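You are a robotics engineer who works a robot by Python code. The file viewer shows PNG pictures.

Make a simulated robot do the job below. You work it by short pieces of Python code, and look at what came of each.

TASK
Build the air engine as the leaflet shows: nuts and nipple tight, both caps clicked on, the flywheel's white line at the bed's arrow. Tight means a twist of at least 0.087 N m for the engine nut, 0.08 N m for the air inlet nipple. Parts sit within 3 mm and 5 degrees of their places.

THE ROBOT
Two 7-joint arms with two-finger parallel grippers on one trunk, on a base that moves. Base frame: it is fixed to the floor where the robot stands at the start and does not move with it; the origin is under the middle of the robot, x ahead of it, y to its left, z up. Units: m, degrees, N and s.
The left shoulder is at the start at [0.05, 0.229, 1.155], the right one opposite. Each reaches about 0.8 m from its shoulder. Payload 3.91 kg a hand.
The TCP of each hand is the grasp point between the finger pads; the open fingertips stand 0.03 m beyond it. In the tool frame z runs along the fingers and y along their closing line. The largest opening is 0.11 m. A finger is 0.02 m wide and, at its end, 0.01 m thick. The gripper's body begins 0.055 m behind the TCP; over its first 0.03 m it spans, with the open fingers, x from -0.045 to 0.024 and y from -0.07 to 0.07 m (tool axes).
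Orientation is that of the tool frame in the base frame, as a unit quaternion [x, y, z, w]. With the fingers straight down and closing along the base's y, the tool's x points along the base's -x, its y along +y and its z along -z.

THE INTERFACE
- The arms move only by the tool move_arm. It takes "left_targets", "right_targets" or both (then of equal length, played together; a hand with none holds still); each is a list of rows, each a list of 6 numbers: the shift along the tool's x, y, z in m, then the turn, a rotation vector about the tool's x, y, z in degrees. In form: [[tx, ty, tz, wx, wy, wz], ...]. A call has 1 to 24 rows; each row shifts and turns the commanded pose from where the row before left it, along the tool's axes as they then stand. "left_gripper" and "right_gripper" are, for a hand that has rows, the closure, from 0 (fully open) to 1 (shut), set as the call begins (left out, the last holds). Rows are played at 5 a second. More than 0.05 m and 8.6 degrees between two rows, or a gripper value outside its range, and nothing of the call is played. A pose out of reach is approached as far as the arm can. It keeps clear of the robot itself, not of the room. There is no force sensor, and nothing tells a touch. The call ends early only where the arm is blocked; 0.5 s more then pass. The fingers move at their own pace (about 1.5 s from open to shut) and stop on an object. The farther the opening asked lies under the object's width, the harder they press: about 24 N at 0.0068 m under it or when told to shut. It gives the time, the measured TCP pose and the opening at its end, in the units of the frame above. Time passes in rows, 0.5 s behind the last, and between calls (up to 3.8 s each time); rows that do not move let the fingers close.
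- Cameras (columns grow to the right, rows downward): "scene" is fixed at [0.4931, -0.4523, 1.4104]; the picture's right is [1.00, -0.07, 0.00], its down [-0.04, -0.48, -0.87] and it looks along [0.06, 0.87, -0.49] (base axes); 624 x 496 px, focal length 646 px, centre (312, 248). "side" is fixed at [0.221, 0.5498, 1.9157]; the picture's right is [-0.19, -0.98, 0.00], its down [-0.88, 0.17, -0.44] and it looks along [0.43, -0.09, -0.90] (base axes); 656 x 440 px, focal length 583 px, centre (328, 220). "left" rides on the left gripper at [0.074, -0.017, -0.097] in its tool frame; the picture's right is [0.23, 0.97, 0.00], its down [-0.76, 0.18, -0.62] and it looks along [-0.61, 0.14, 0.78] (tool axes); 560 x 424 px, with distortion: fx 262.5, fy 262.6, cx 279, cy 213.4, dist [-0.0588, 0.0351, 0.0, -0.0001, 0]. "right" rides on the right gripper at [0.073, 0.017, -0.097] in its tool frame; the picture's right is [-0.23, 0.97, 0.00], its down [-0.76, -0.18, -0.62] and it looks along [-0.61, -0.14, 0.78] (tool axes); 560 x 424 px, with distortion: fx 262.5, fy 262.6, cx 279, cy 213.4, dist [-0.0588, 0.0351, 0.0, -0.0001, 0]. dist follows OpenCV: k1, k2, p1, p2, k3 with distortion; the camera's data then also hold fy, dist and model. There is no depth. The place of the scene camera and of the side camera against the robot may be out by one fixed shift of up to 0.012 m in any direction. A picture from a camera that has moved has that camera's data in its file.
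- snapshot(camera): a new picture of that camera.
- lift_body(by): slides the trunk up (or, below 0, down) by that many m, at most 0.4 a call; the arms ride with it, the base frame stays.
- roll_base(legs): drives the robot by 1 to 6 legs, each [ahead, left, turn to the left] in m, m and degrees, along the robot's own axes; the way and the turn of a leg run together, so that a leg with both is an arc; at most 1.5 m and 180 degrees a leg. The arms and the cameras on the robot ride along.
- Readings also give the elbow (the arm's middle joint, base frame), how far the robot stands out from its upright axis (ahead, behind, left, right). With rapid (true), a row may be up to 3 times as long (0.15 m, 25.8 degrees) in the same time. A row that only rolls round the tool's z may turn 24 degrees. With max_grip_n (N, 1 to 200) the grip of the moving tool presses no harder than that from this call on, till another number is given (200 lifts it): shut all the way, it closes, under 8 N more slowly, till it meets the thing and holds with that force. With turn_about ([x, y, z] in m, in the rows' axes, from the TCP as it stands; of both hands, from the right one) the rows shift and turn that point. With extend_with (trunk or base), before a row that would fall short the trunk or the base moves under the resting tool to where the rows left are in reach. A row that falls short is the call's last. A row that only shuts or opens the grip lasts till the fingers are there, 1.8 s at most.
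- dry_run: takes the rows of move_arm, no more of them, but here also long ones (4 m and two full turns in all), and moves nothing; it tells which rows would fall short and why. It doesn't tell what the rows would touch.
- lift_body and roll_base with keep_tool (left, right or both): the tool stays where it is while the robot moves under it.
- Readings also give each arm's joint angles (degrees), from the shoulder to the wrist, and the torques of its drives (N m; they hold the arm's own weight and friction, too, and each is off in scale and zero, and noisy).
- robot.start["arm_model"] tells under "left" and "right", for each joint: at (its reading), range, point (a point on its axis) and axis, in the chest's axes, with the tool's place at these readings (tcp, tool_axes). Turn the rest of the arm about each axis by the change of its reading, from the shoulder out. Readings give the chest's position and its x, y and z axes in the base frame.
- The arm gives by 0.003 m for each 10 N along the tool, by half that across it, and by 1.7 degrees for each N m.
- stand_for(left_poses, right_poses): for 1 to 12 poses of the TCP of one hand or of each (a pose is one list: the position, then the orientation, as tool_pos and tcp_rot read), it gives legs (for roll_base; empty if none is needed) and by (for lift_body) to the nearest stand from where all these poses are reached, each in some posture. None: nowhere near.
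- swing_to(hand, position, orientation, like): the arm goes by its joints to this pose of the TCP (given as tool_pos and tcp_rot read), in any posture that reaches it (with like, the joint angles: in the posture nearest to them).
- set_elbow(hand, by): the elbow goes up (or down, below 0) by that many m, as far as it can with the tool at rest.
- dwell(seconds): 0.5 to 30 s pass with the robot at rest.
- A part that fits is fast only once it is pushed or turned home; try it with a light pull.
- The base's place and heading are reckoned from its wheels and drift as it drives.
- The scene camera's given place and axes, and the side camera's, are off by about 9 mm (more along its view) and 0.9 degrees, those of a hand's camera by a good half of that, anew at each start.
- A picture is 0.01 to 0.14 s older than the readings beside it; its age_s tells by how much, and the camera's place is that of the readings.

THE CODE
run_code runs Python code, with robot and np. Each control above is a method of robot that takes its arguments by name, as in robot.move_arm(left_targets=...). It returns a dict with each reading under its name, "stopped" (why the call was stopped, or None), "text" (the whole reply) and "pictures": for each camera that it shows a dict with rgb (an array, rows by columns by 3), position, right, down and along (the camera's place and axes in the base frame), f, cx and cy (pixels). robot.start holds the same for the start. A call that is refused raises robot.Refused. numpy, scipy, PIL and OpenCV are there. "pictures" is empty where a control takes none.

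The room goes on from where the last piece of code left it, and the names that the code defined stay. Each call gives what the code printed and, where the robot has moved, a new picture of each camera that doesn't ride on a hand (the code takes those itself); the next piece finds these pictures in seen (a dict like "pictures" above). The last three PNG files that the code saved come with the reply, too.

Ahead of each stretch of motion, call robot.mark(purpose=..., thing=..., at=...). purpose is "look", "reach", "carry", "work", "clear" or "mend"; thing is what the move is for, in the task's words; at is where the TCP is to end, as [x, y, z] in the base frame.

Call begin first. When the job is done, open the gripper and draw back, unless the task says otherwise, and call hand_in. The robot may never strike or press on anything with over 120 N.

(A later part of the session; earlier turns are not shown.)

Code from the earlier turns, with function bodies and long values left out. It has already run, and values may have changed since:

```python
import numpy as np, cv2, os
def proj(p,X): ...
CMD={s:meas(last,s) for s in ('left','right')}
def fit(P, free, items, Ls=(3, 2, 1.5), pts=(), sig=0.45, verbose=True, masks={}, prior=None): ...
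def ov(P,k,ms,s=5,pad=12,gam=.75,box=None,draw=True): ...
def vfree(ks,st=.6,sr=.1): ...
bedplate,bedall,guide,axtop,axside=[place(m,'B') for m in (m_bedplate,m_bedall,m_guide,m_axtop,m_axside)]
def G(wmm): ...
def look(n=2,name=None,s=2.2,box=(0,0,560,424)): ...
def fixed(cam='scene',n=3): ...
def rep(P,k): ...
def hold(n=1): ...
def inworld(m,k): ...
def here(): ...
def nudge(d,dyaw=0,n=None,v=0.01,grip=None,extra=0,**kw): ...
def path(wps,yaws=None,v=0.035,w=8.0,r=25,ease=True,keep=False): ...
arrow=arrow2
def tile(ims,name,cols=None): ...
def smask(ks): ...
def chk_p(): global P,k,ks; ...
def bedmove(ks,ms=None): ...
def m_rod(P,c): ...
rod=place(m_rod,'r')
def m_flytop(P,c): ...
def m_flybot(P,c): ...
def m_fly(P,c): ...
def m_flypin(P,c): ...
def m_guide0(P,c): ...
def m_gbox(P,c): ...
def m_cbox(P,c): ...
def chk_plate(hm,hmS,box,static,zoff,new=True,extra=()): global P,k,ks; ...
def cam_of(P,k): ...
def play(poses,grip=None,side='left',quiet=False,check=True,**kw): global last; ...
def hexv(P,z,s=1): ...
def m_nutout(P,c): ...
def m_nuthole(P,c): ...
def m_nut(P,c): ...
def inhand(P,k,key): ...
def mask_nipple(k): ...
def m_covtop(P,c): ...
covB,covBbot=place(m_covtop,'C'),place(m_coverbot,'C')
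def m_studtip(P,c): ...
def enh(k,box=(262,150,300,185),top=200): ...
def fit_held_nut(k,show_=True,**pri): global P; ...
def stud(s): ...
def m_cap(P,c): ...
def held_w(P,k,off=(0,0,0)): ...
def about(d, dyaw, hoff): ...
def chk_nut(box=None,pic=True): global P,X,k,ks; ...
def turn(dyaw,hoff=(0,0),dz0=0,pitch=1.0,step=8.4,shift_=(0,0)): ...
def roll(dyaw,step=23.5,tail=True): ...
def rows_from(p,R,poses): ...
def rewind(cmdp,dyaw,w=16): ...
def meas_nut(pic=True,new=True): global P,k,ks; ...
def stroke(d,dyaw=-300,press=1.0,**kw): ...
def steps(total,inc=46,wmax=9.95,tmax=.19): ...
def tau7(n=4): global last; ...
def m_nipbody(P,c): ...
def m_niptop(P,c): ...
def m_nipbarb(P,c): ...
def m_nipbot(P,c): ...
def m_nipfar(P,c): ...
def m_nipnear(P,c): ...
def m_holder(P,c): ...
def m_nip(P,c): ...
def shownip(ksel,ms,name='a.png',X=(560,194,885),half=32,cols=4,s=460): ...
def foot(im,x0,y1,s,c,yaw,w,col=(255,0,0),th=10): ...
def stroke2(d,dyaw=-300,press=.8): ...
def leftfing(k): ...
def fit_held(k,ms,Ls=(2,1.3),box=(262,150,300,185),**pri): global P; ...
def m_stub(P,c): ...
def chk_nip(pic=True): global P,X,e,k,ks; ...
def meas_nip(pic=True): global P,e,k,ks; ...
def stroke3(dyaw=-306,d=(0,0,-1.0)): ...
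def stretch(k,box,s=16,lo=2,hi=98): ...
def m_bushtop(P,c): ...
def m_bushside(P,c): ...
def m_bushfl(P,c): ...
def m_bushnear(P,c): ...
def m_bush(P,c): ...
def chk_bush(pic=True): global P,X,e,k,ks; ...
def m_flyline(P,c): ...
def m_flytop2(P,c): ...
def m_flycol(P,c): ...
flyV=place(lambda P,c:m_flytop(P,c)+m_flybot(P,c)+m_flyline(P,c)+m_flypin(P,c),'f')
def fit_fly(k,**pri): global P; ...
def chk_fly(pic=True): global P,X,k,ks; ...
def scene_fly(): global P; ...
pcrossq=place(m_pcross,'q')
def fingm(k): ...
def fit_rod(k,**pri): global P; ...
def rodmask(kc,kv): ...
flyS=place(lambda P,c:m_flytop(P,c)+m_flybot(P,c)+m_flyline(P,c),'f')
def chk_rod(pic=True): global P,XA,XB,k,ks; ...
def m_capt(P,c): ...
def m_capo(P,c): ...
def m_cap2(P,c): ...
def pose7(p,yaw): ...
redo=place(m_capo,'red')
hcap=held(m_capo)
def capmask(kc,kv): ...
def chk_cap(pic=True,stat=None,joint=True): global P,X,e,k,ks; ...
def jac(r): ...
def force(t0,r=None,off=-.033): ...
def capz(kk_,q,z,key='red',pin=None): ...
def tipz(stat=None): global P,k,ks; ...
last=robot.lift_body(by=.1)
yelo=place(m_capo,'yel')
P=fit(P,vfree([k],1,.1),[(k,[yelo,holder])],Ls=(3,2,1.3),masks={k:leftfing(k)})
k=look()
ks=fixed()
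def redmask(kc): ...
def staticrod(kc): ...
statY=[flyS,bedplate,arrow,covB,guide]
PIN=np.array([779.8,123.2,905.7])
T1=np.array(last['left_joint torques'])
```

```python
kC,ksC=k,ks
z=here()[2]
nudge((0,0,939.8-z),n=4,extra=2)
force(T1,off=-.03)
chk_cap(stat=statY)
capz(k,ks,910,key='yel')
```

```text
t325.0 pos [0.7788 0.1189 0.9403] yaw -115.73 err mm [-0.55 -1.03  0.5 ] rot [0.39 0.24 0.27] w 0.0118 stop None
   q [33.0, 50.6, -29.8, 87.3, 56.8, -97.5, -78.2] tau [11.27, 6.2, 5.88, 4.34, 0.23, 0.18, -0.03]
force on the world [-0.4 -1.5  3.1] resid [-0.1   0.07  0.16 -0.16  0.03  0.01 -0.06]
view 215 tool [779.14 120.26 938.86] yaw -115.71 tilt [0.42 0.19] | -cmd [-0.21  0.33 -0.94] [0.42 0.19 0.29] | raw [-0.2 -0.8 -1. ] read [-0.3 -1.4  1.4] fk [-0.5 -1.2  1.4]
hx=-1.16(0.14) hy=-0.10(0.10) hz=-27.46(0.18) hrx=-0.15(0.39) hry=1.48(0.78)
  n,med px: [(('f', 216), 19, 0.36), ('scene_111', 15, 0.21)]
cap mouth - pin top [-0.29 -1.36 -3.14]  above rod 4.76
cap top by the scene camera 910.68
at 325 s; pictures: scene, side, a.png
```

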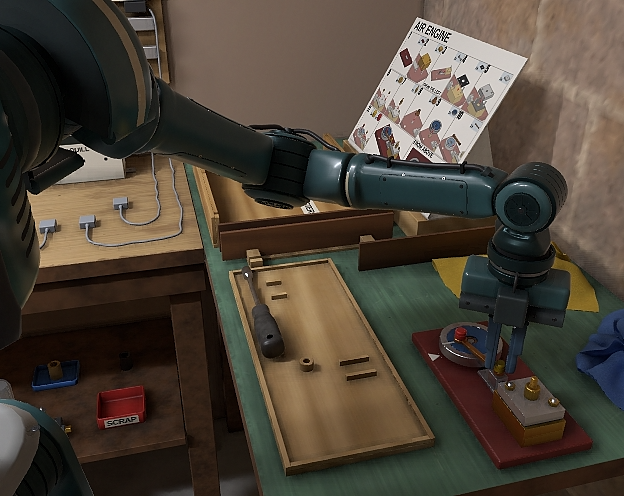

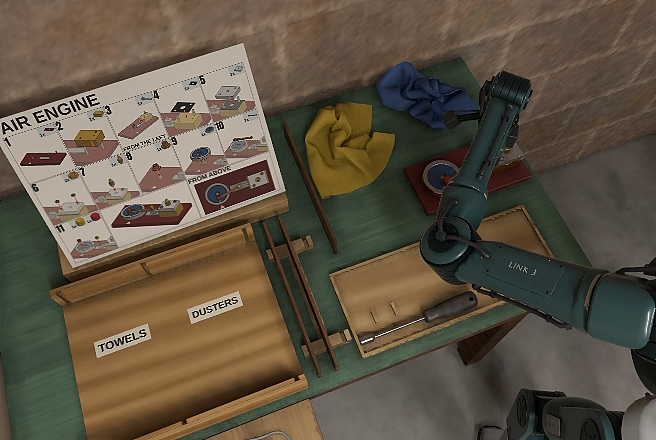

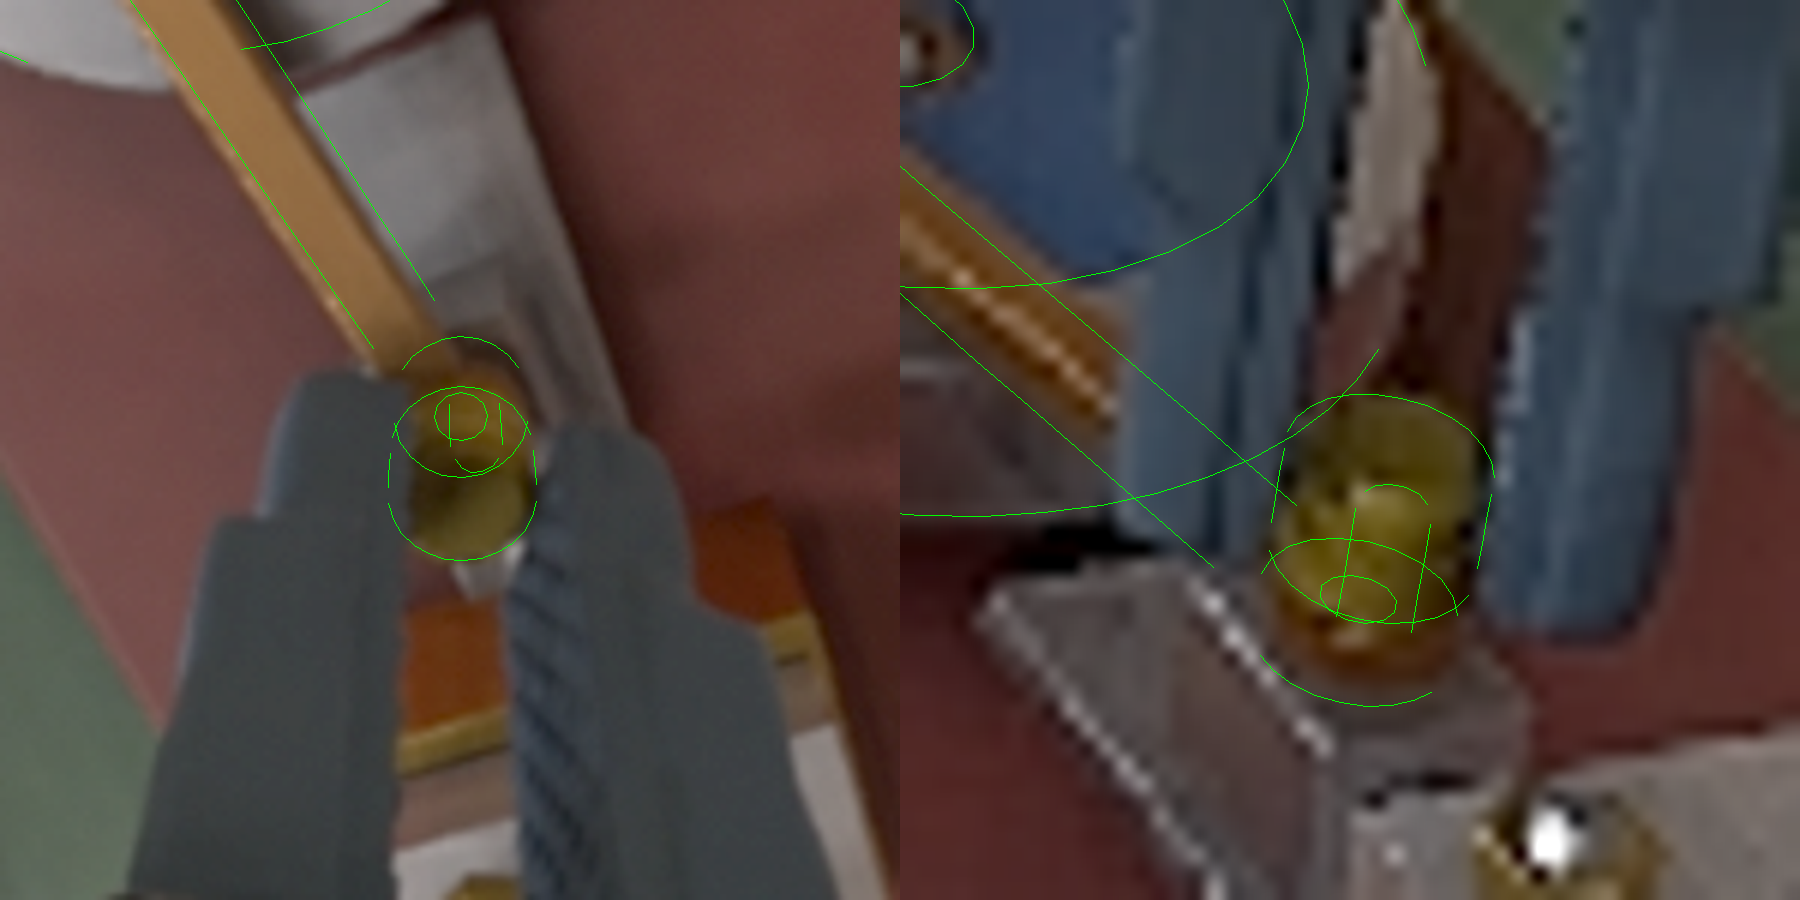

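```python
kD,ksD=k,ks
for a,b in ((kC,ksC),(kD,ksD)):
    Q=fit(P,dict(fz=1,fa=4),[(b,[flyS]),(a,[flyS])],Ls=(3,2,1.3),masks={a:staticrod(a),b:staticrod(b)})
u,v=np.int32(proj(cam_of(P,ks),PIN*1e-3))
tile([ov(P,kC,[],s=3,box=(150,0,400,230),gam=.65),ov(P,kD,[],s=3,box=(150,0,400,230),gam=.65)],'a.png')
tile([ov(P,ksC,[],s=10,box=(u-65,v-55,u+25,v+25),gam=.7),ov(P,ksD,[],s=10,box=(u-65,v-55,u+25,v+25),gam=.7)],'b.png')
```

```text
fz=893.06(0.10) fa=-172.04(0.10)
  n,med px: [('scene_110', 95, 0.25), (213, 44, 0.37)]
fz=893.07(0.10) fa=-170.82(0.11)
  n,med px: [('scene_111', 95, 0.23), (215, 42, 0.28)]
at 325 s; pictures: a.png, b.png
```

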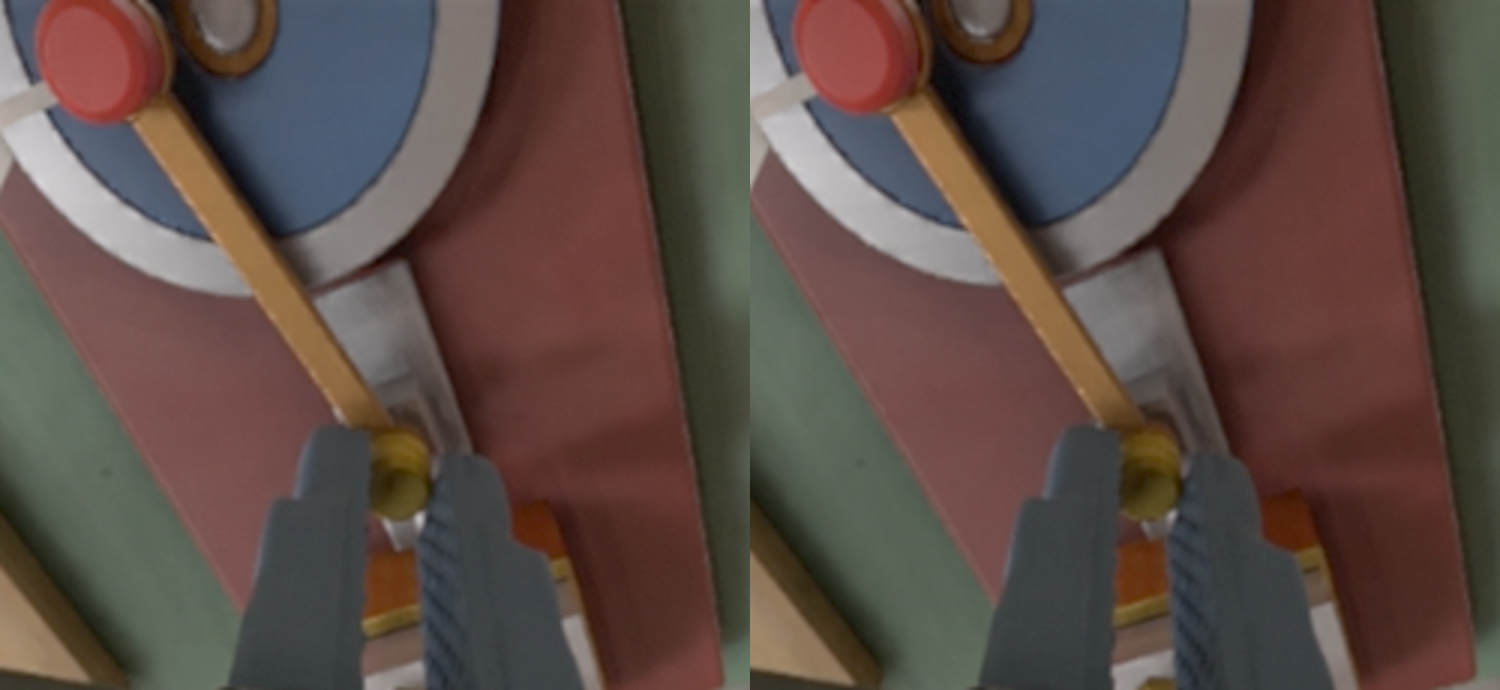

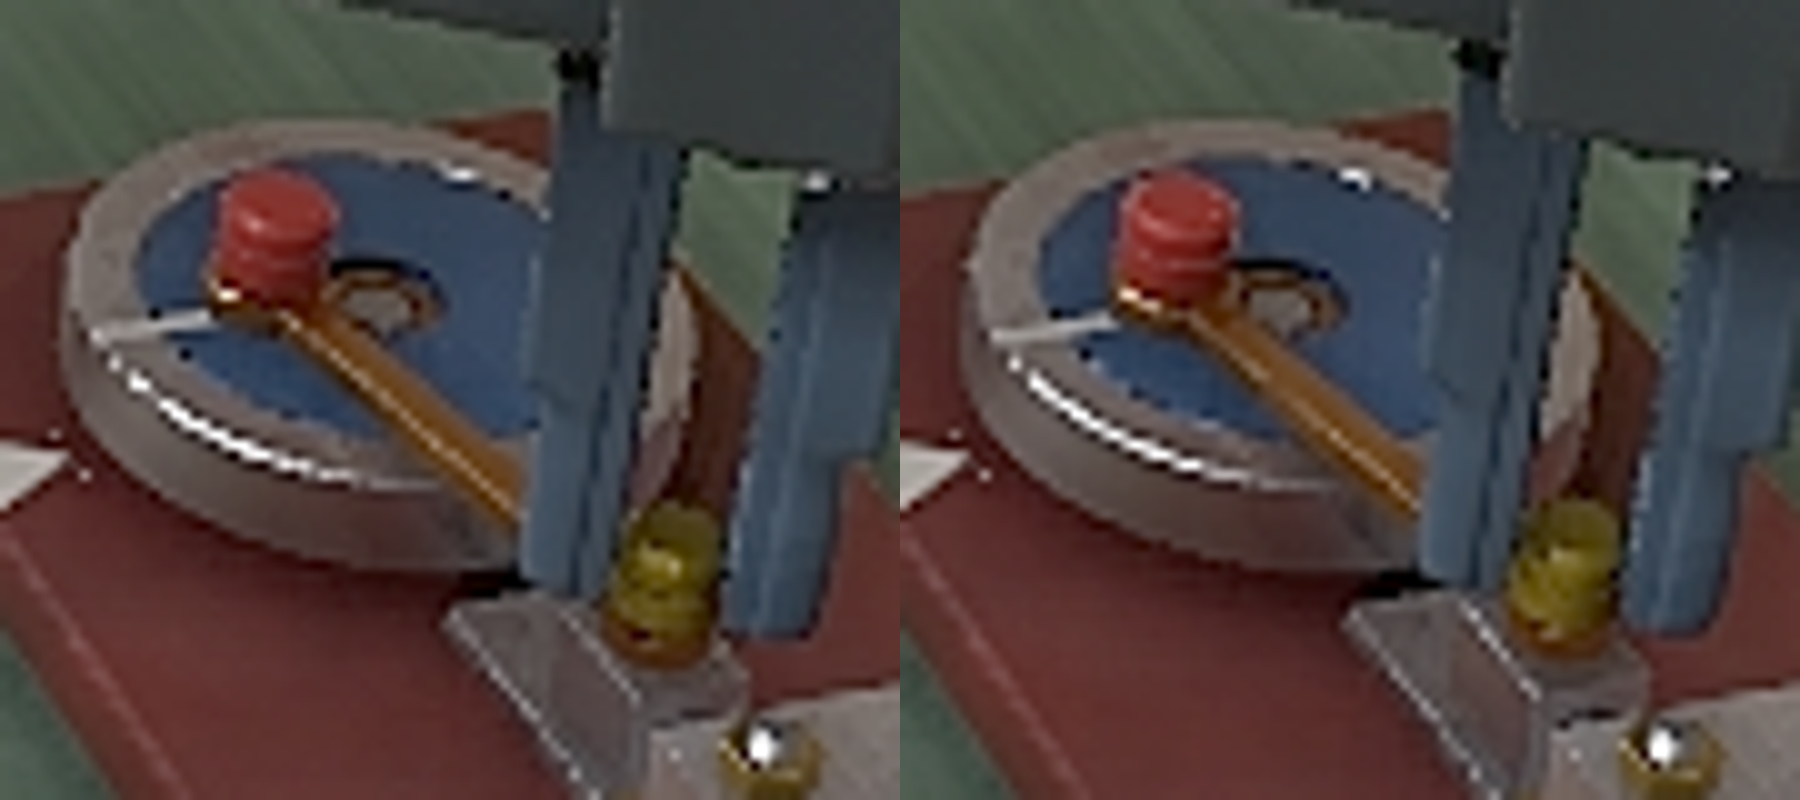

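```python
nudge((0,0.3,2.7),n=2,extra=1)
force(T1,off=-.03)
chk_cap(stat=statY,pic=False)
capz(k,ks,911,key='yel')
kE,ksE=k,ks
Q=fit(P,dict(fz=1,fa=4),[(ks,[flyS]),(k,[flyS])],Ls=(3,2,1.3),masks={k:staticrod(k),ks:staticrod(ks)})
tile([ov(P,a,[],s=6,box=(235,100,335,200),gam=.65) for a in (kC,kD,kE)],'a.png')
tile([ov(P,a,[],s=12,box=(u-27,v-25,u+23,v+25),gam=.7) for a in (ksC,ksD,ksE)],'b.png')
```

```text
t325.7 pos [0.7792 0.1194 0.939 ] yaw -115.73 err mm [-0.15 -0.83 -3.5 ] rot [0.39 0.24 0.27] w 0.0118 stop None
   q [33.3, 50.4, -29.9, 87.0, 56.8, -97.8, -78.4] tau [13.54, 6.72, 6.73, 5.21, 0.11, 0.55, 0.02]
force on the world [ 1.3 -2.1  6.5] resid [ 0.13  0.29 -0.21  0.06  0.01  0.01 -0.01]
view 217 tool [779.68 119.83 939.31] yaw -115.68 tilt [0.45 0.32] | -cmd [ 0.33 -0.4  -3.19] [0.45 0.32 0.32] | raw [-0.7 -1.6 -0.4] read [-0.5 -0.4 -0.3] fk [-0.6 -1.1  1.2]
hx=-1.32(0.14) hy=-0.11(0.10) hz=-27.33(0.18) hrx=-0.15(0.39) hry=1.71(0.78)
  n,med px: [(('f', 218), 19, 0.32), ('scene_112', 15, 0.18)]
cap mouth - pin top [ 0.24 -1.6  -2.56]  above rod 5.34
cap top by the scene camera 911.83
fz=892.73(0.11) fa=-171.18(0.30)
  n,med px: [('scene_112', 95, 0.23), (217, 37, 0.5)]
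at 326 s; pictures: scene, side, a.png, b.png
```

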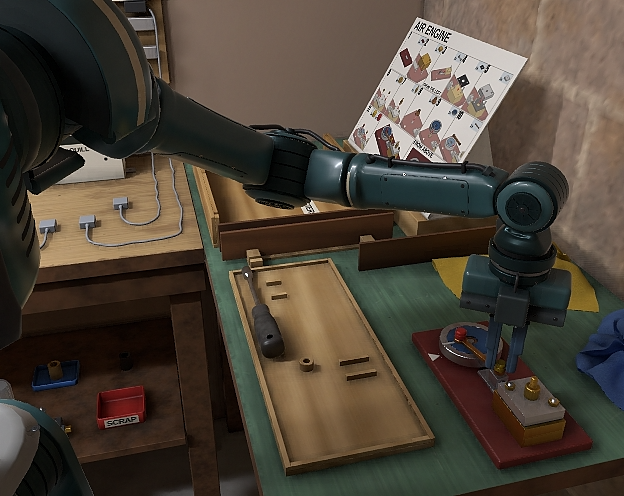

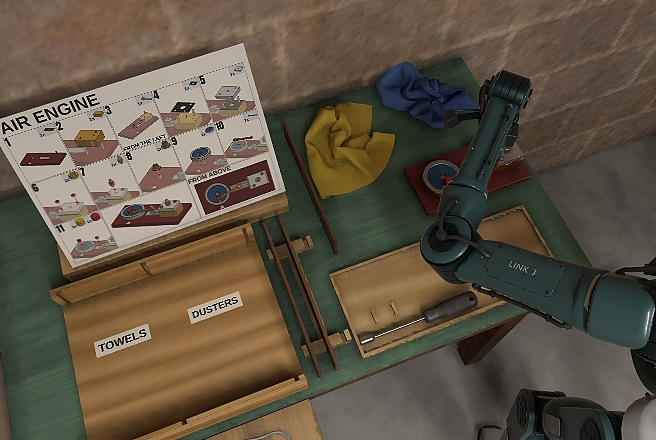

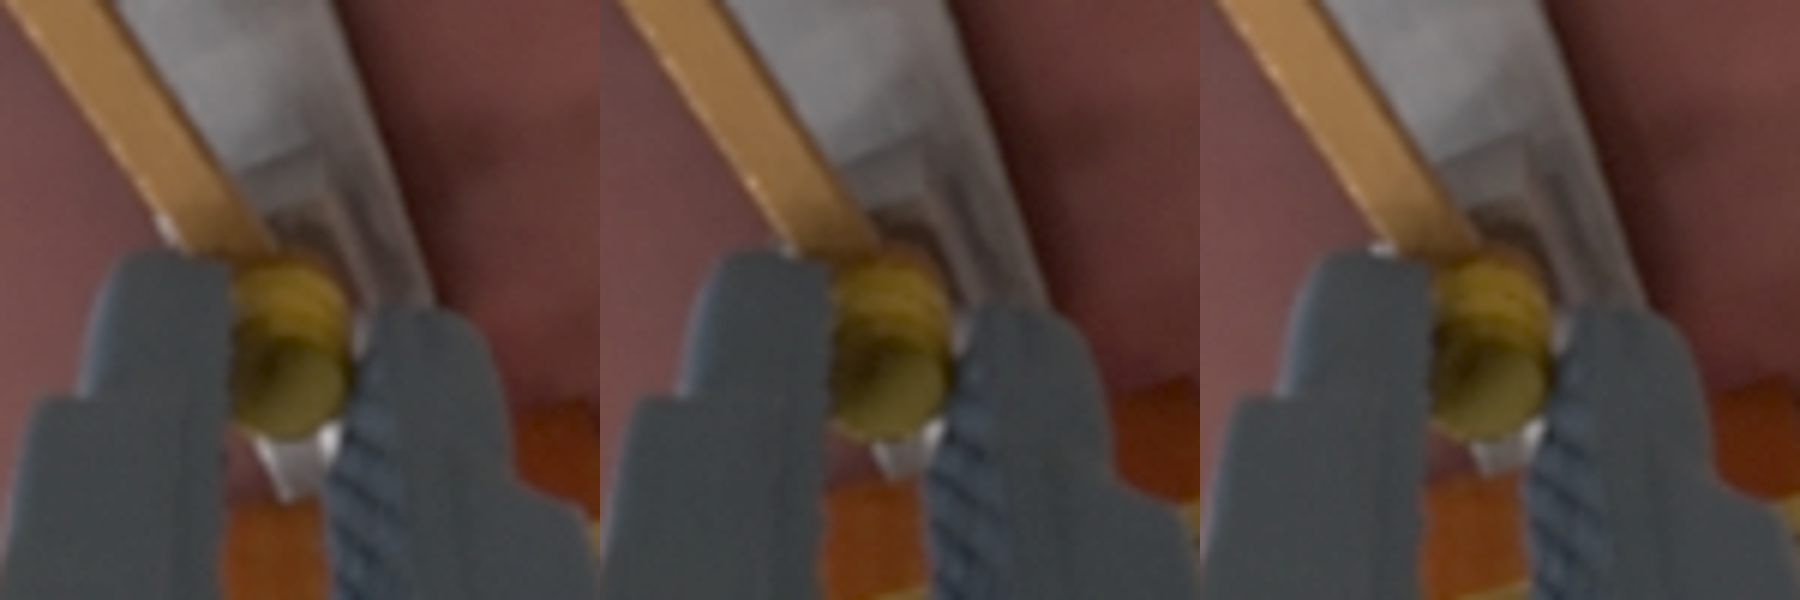

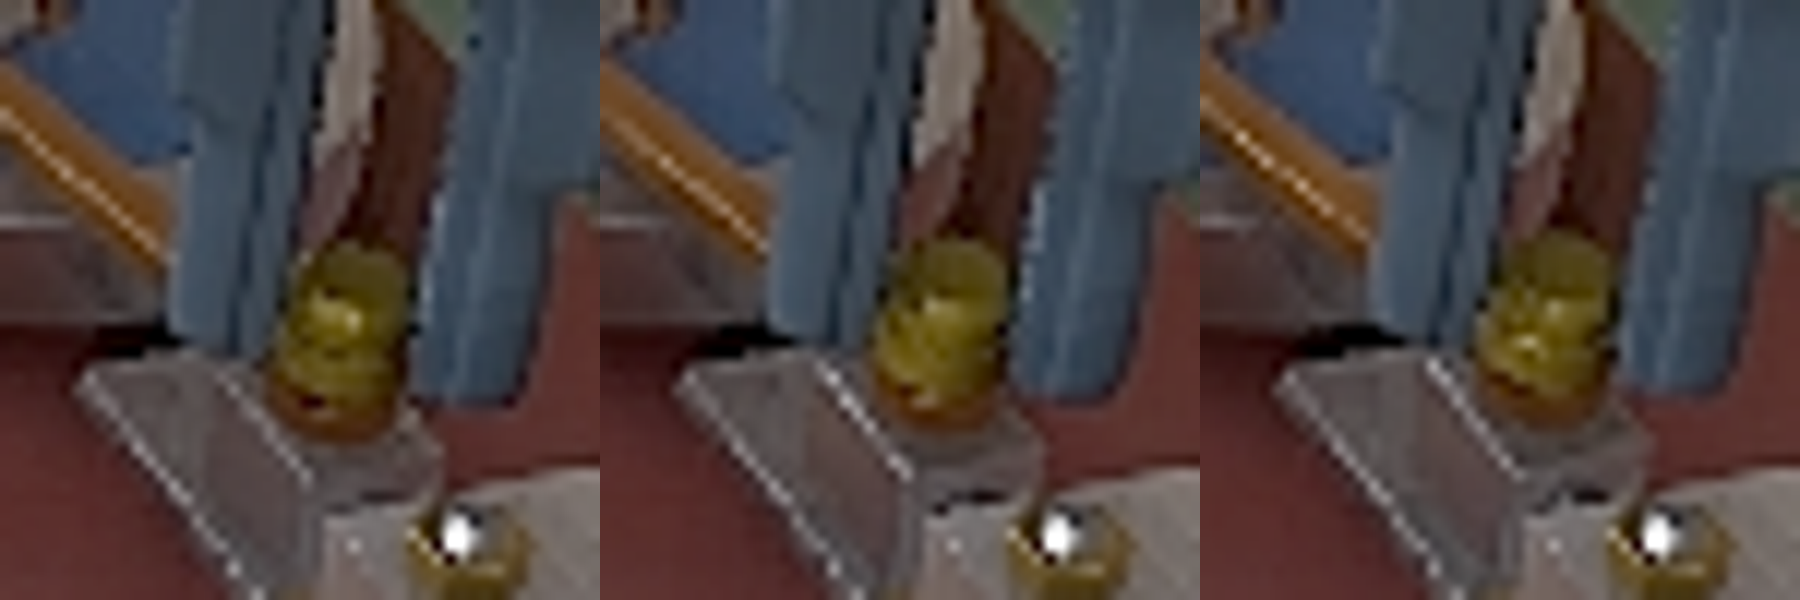

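```python
c=np.array([780,122,1050.])
for nm,m in (('cover',covB),('guide',guide),('cross',pcrossq)):
    cs=m(P,c); A=np.vstack(cs); print(nm,np.round(A.min(0),1),np.round(A.max(0),1))
    ax=np.array([np.cos(np.radians(99)),np.sin(np.radians(99))]); s=(A[:,:2]-PIN[:2])@ax; print('   along axis',s.min().round(1),s.max().round(1))
print({a:round(float(b),2) for a,b in P.items() if isinstance(a,str) and a[0] in 'kc'})
```

```text
cover [763.4  27.6 914.5] [819.4  92.  914.5]
   along axis -93.6 -35.3
guide [765.5  91.2 878.8] [797.5 153.1 878.9]
   along axis -31.1 28.5
cross [772.  113.2 893.1] [790.3 133.2 893.1]
   along axis -9.4 8.9
{'cL': 58.17, 'cW': 48.05, 'ch': 3.46, 'cc': 4.27, 'cx': 552.02, 'cy': 137.98, 'cz': 878.38, 'ca': 21.75, 'cH': 12.2, 'kr': 7.08, 'kH': 8.85, 'kR': 6.68, 'kt': 5.17}
at 326 s; pictures: none, as the robot has not moved
```

```python
robot.mark(purpose='work',thing='yellow cap',at=[0.7795,0.1205,0.9355])
p,R=CMD['left']; print(p)
zs=[939,934,928,923,919.5,919.5]
play([(np.array([779.2,120.2+min(i,3)*.1,z])*1e-3,R) for i,z in enumerate(zs)])
force(T1,off=-.03)
chk_cap(stat=statY,pic=False)
capz(k,ks,910,key='yel')
kF,ksF=k,ks
Q=fit(P,dict(fz=1,fa=4),[(ks,[flyS]),(k,[flyS])],Ls=(3,2,1.3),masks={k:staticrod(k),ks:staticrod(ks)})
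tile([ov(P,a,[inworld(hcap,a)] if a==kF else [],s=6,box=(235,100,335,200),gam=.65) for a in (kC,kE,kF)],'a.png')
tile([ov(P,a,[],s=12,box=(u-27,v-25,u+23,v+25),gam=.7) for a in (ksC,ksE,ksF)],'b.png')
```

```text
[0.7793 0.1202 0.9425]
t327.0 pos [0.7794 0.1191 0.9361] yaw -115.74 err mm [ 0.2 -1.4 16.6] rot [ 0.11 -0.61  0.27] w 0.0118 stop None
   q [32.8, 50.3, -29.8, 86.2, 56.5, -96.2, -79.0] tau [0.11, 2.27, -1.58, -1.99, -0.53, 1.29, -0.1]
force on the world [  6.2  -1.5 -29.9] resid [ 0.44  0.13  0.09 -0.74  0.09  0.01 -0.13]
view 219 tool [780.02 120.13 936.54] yaw -115.70 tilt [ 0.08 -0.61] | -cmd [ 0.82 -0.37 17.04] [ 0.08 -0.61  0.3 ] | raw [-0.9 -0.8 -1. ] read [-0.6 -1.  -0.4] fk [-1.1 -2.3  0.7]
hx=-1.28(0.13) hy=-0.19(0.10) hz=-26.98(0.17) hrx=-0.18(0.39) hry=1.90(0.78)
  n,med px: [(('f', 220), 19, 0.23), ('scene_113', 15, 0.22)]
cap mouth - pin top [ 1.09 -1.52 -4.97]  above rod 2.93
cap top by the scene camera 910.08
fz=892.56(0.11) fa=-171.56(0.35)
  n,med px: [('scene_113', 93, 0.27), (219, 39, 0.44)]
at 327 s; pictures: scene, side, a.png, b.png
```

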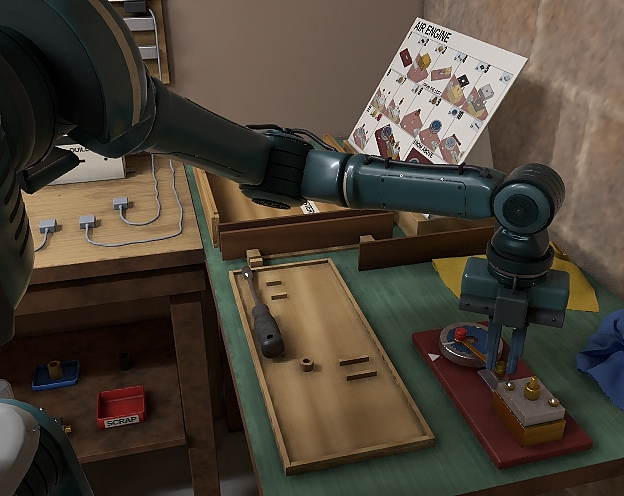

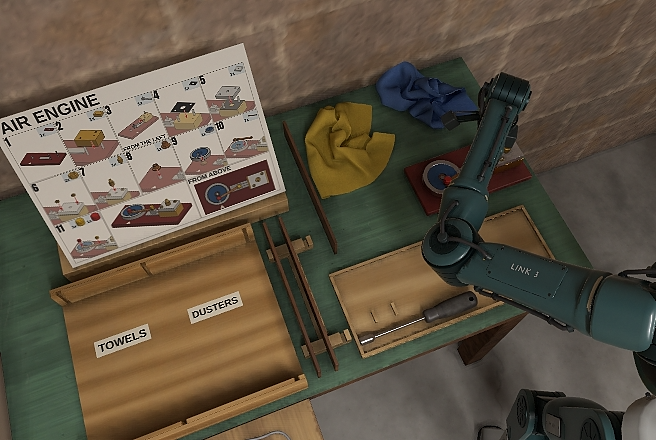

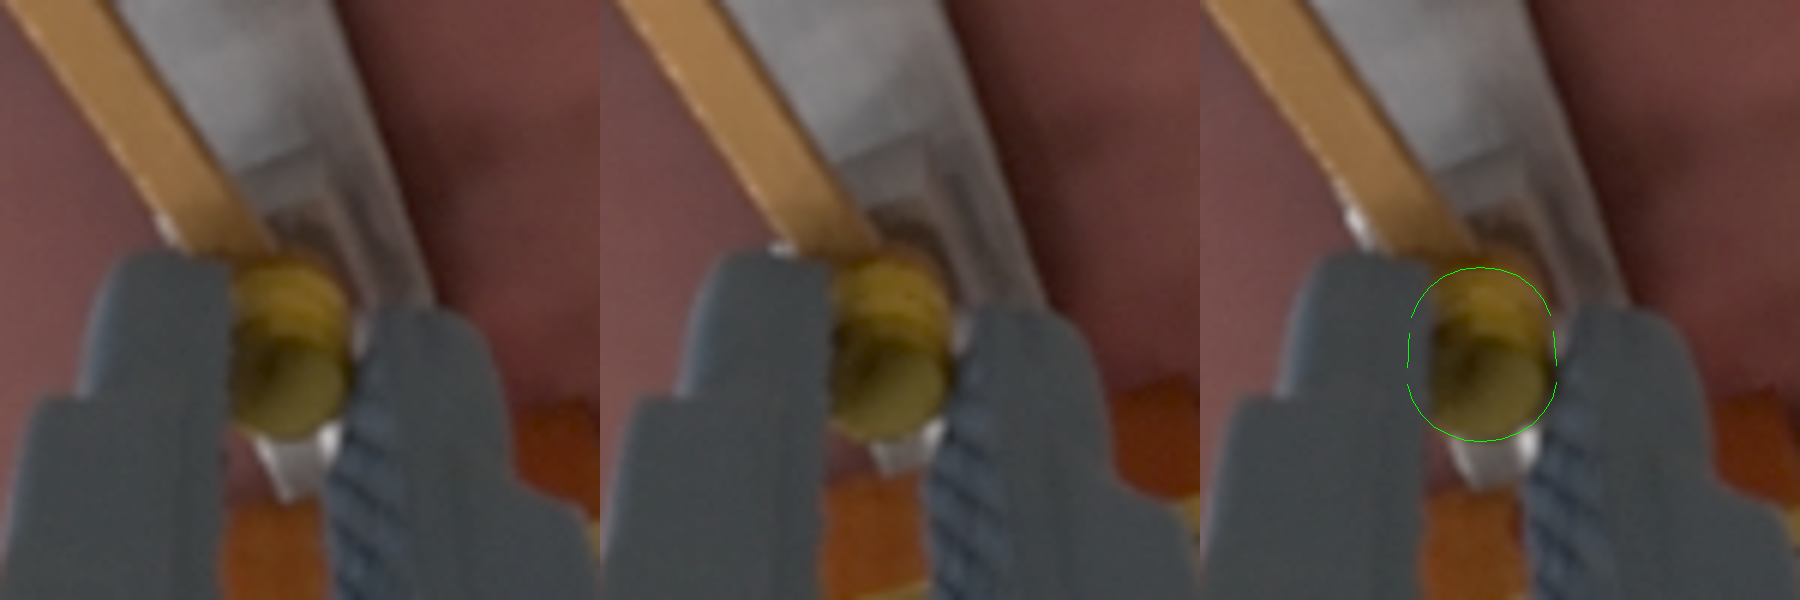

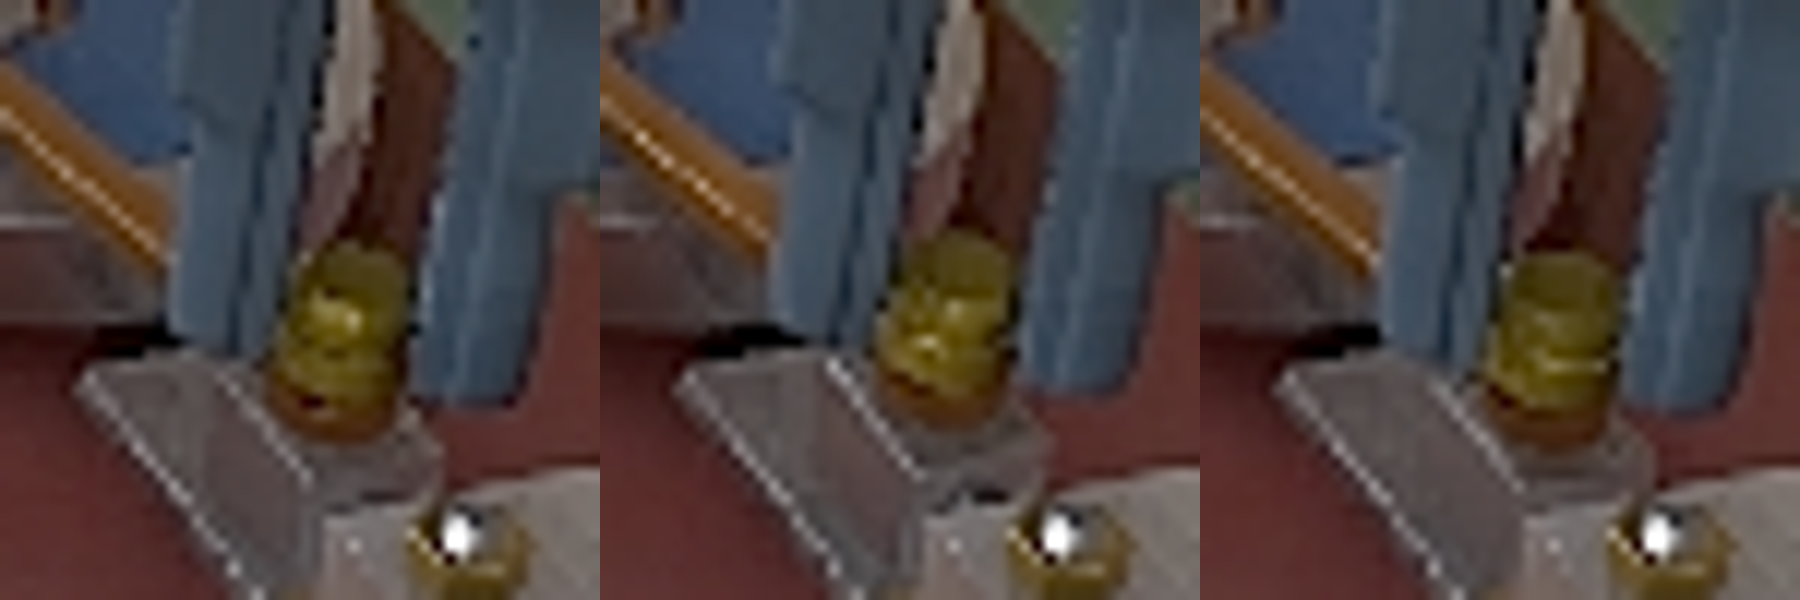

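```python
robot.mark(purpose='clear',thing='yellow cap',at=[0.772,0.135,1.0])
p,R=CMD['left']
play([(np.array([779.3,120.7,z])*1e-3,R) for z in (925,931,935.8,936.3)],quiet=True)
play(hold(1),grip=G(32))
play(path([(779.3,120.7,962),(772,135,1000)],v=0.025,r=15))
k=look(); ks=fixed()
P=fit(P,vfree([k],1.5,.2),[(k,[bedplate,arrow,covB,guide])],Ls=(4,3,2,1.3),masks={k:staticrod(k)}); rep(P,k)
Q=fit(P,dict(fx=1,fy=1,fz=1,fa=4),[(ks,[flyS]),(k,[flyS])],Ls=(3,2,1.3),masks={k:staticrod(k),ks:staticrod(ks)})
kG,ksG=k,ks
tile([ov(Q,k,[],s=3,box=(130,0,430,300),gam=.7),ov(Q,k,[flyV,arrow,bedplate,covB,rod],s=3,box=(130,0,430,300),gam=.7)],'a.png')
tile([ov(P,ks,[],s=8,box=(405,310,605,475),gam=.7)],'b.png')
```

```text
t328.7 pos [0.7813 0.1198 0.935 ] yaw -115.83 err mm [ 2.  -0.9 -1.3] rot [0.1  0.06 0.17] w 0.032 stop None
   q [32.7, 50.6, -29.8, 86.6, 56.9, -96.7, -78.9] tau [10.72, 6.49, 4.91, 3.31, -0.09, 0.0, -0.01]
t330.2 pos [0.7724 0.1359 0.999 ] yaw -115.83 err mm [ 0.4  0.9 -1. ] rot [0.1  0.06 0.17] w 0.032 stop None
   q [35.0, 55.6, -26.1, 93.0, 62.3, -104.0, -77.2] tau [10.08, 7.44, 5.25, 2.54, -0.06, -0.05, -0.03]
v221_0=0.67(0.57) v221_1=-0.37(0.61) v221_2=0.06(0.31) v221_3=0.12(0.15) v221_4=-0.24(0.13) v221_5=0.01(0.08)
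  n,med px: [(221, 89, 0.31)]
view 221 tool [772.55 137.33 998.16] yaw -115.95 tilt [0.2  0.19] | -cmd [ 0.55  2.33 -1.84] [0.2  0.19 0.05] | raw [-0.4  0.6  0. ] read [-0.2 -1.4  0.8] fk [-0.3 -1.3  1.3]
fx=769.78(0.07) fy=194.72(0.08) fz=892.89(0.10) fa=-171.18(0.20)
  n,med px: [('scene_114', 102, 0.22), (221, 69, 0.33)]
at 330 s; pictures: scene, side, a.png, b.png
```

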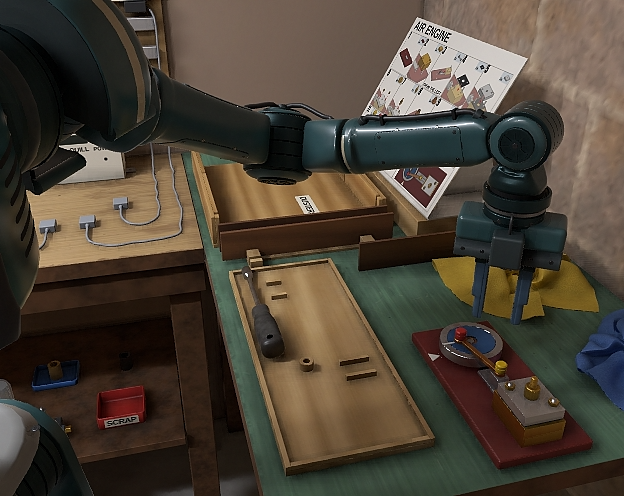

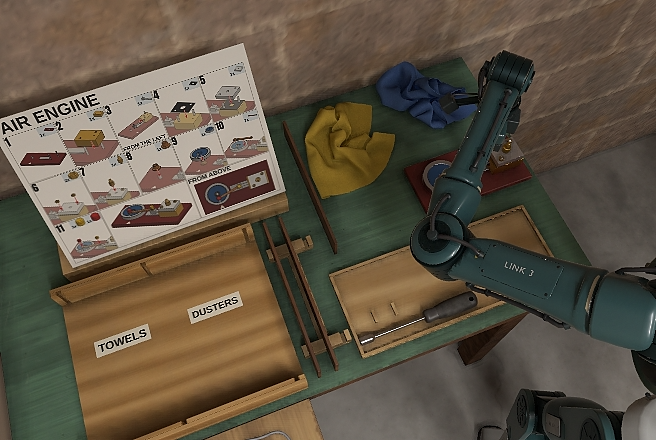

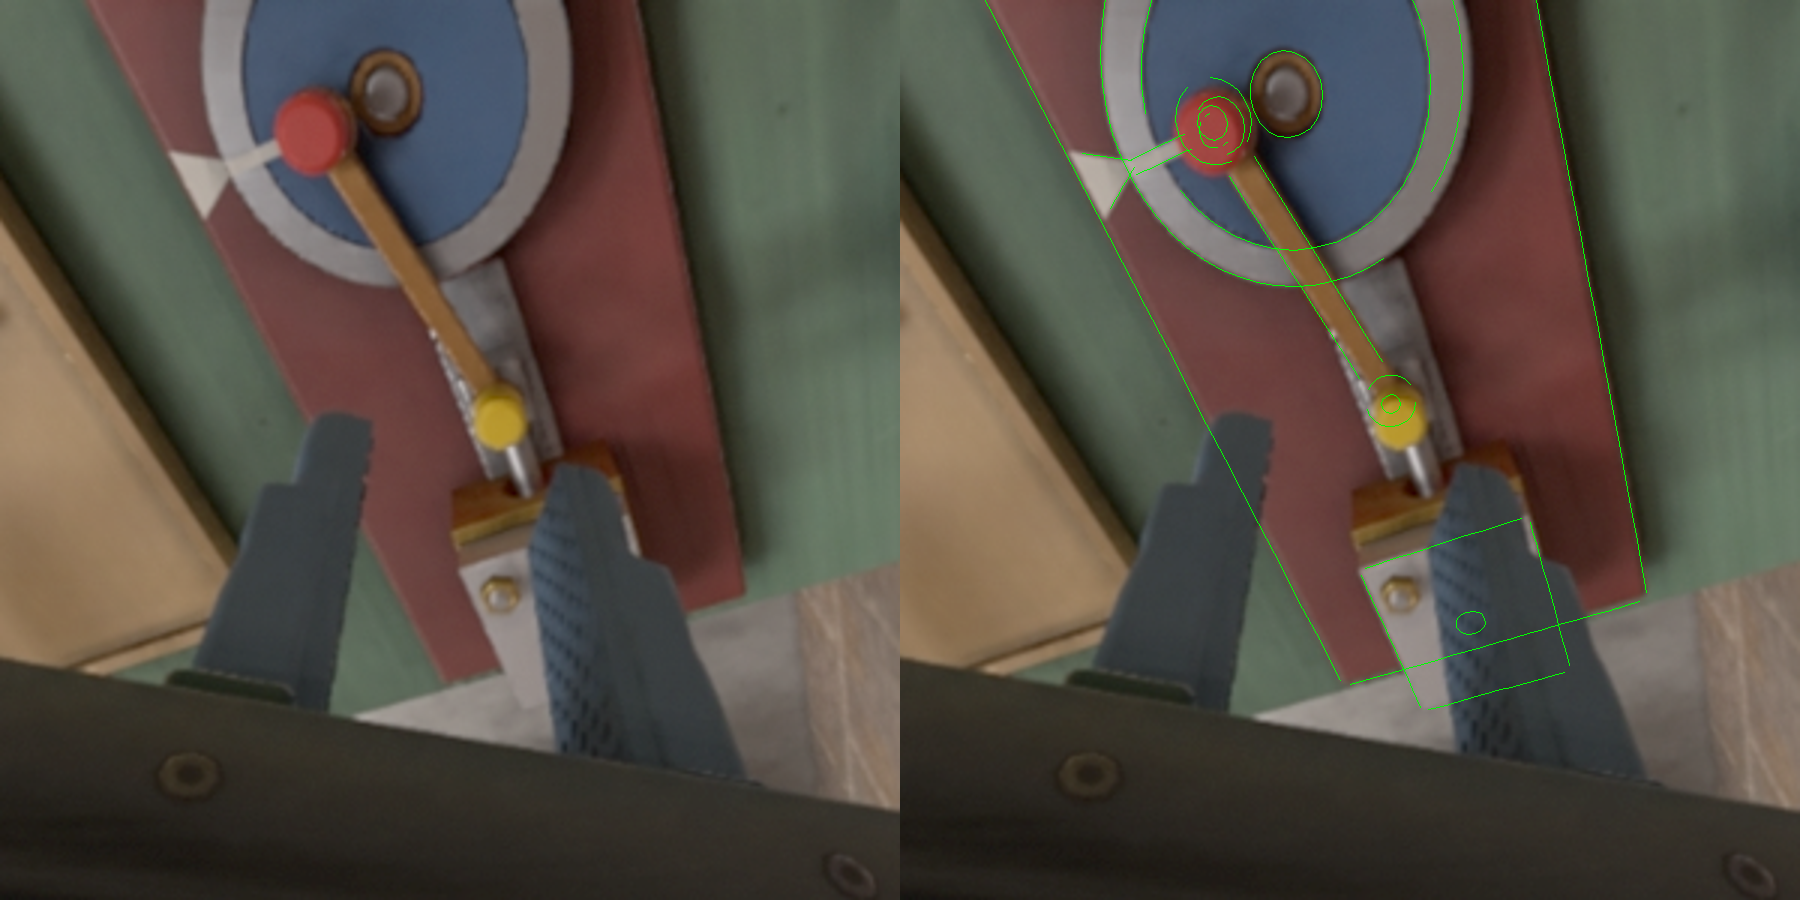

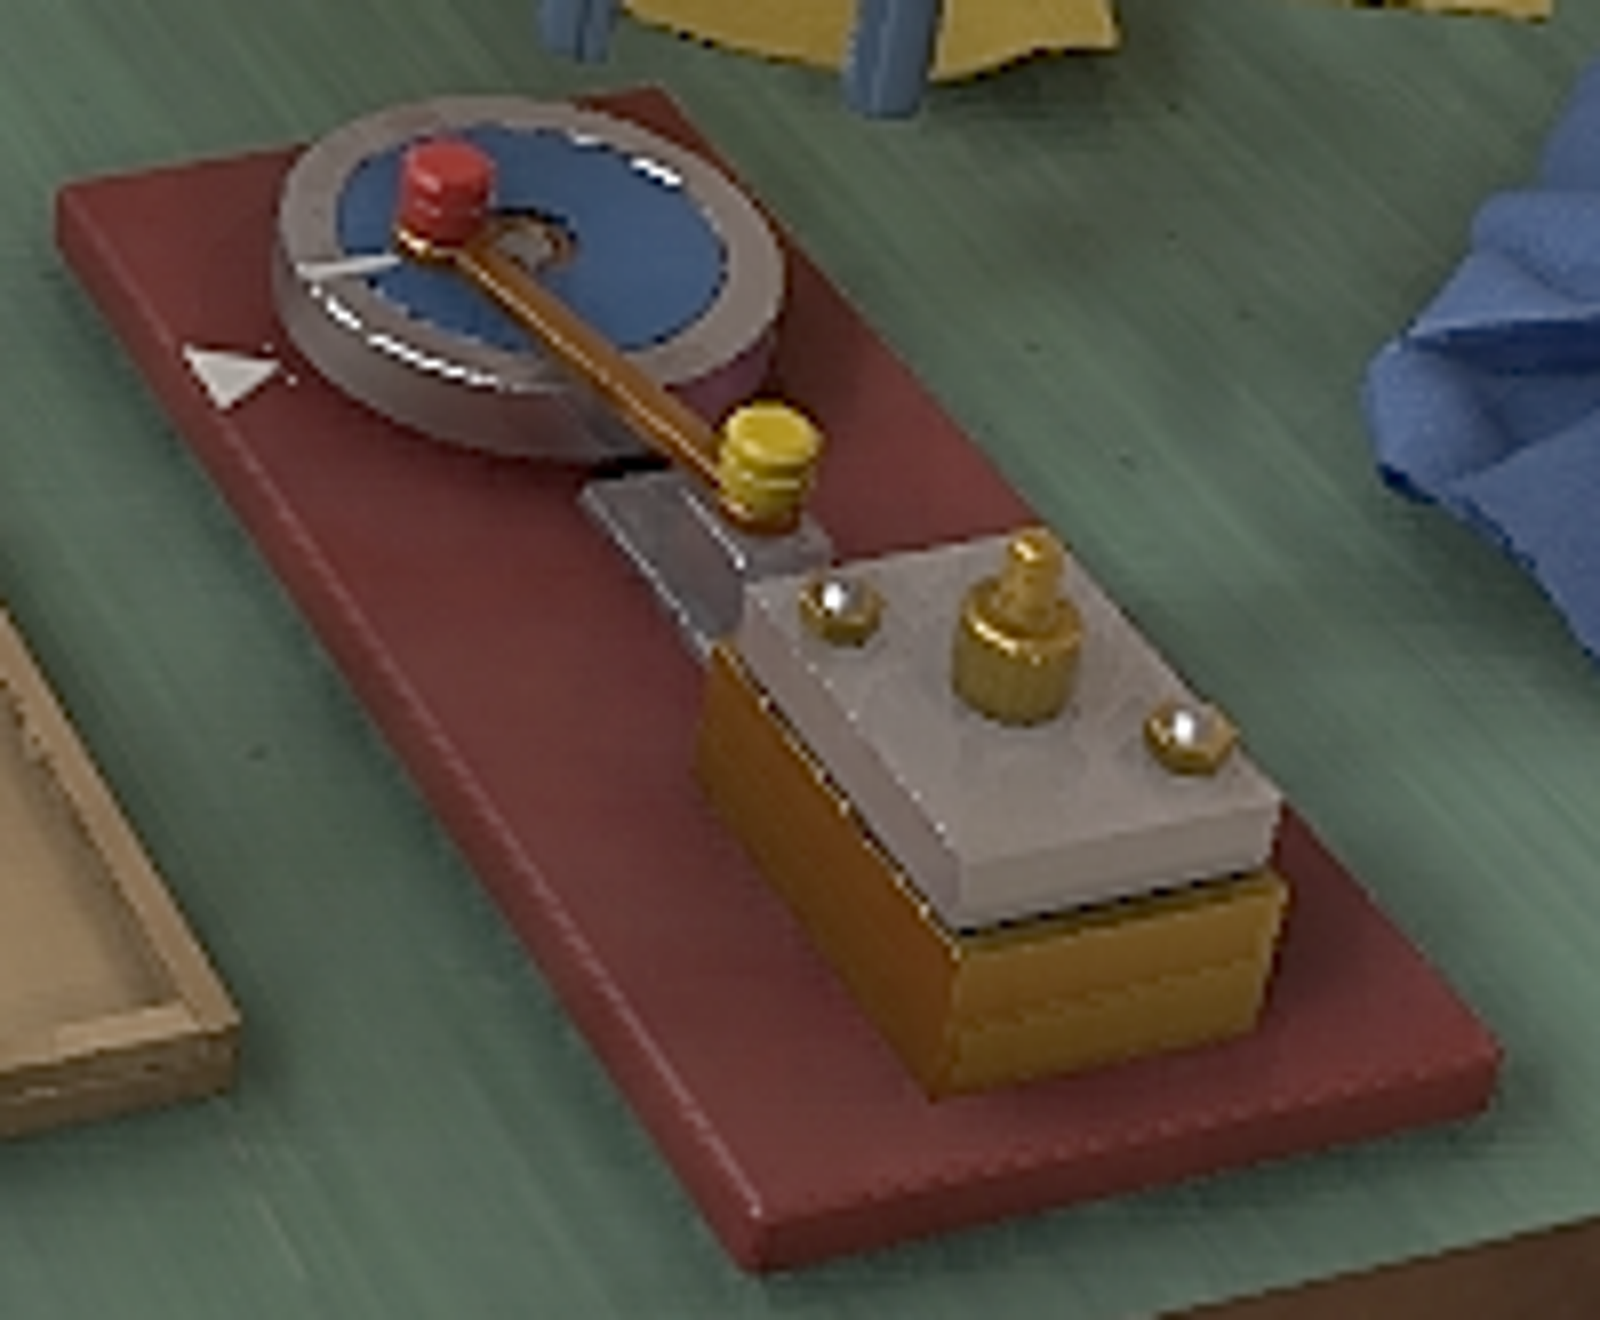

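```python
P.update({a:Q[a] for a in ('fx','fy','fz','fa')})
Q2=fit(dict(P,yelx=780.6,yely=121.7,yelz=910),dict(yelx=1.5,yely=1.5,yelz=1.5),[(k,[yelo]),(ks,[yelo])],Ls=(3,2,1.3))
Q3=fit(dict(P,kR=7.4,kH=9.5),dict(redx=1.5,redy=1.5,redz=1.5,kR=1,kH=1.5),[(k,[redo]),(ks,[redo])],Ls=(3,2,1.3))
Q4=fit(P,dict(rx=1.5,ry=1.5,ra=1.5,rz=1.5),[(k,[rod]),(ks,[rod])],Ls=(3,2,1.3))
from PIL import Image
s0=robot.start['pictures']
A=np.hstack([s0['scene']['rgb'],seen['scene']['rgb']]); Image.fromarray(A).resize((A.shape[1]*3//2,A.shape[0]*3//2),Image.LANCZOS).save('a.png')
L=s0['side']['rgb'][40:285,0:290]; Image.fromarray(L).resize((290*5,245*5),Image.LANCZOS).save('b.png')
A=np.hstack([s0['side']['rgb'],seen['side']['rgb']]); Image.fromarray(A).resize((A.shape[1]*3//2,A.shape[0]*3//2),Image.LANCZOS).save('c.png')
```

```text
yelx=781.41(0.10) yely=122.27(0.12) yelz=909.54(0.17)
  n,med px: [(221, 31, 0.35), ('scene_114', 32, 0.17)]
redx=753.74(0.09) redy=192.30(0.07) redz=910.02(0.26) kR=7.04(0.06) kH=10.65(0.41)
  n,med px: [(221, 32, 0.12), ('scene_114', 32, 0.13)]
rx=767.43(0.07) ry=156.63(0.10) ra=110.62(0.13) rz=899.19(0.13)
  n,med px: [(221, 69, 0.45), ('scene_114', 89, 0.42)]
at 330 s; pictures: a.png, b.png, c.png
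```

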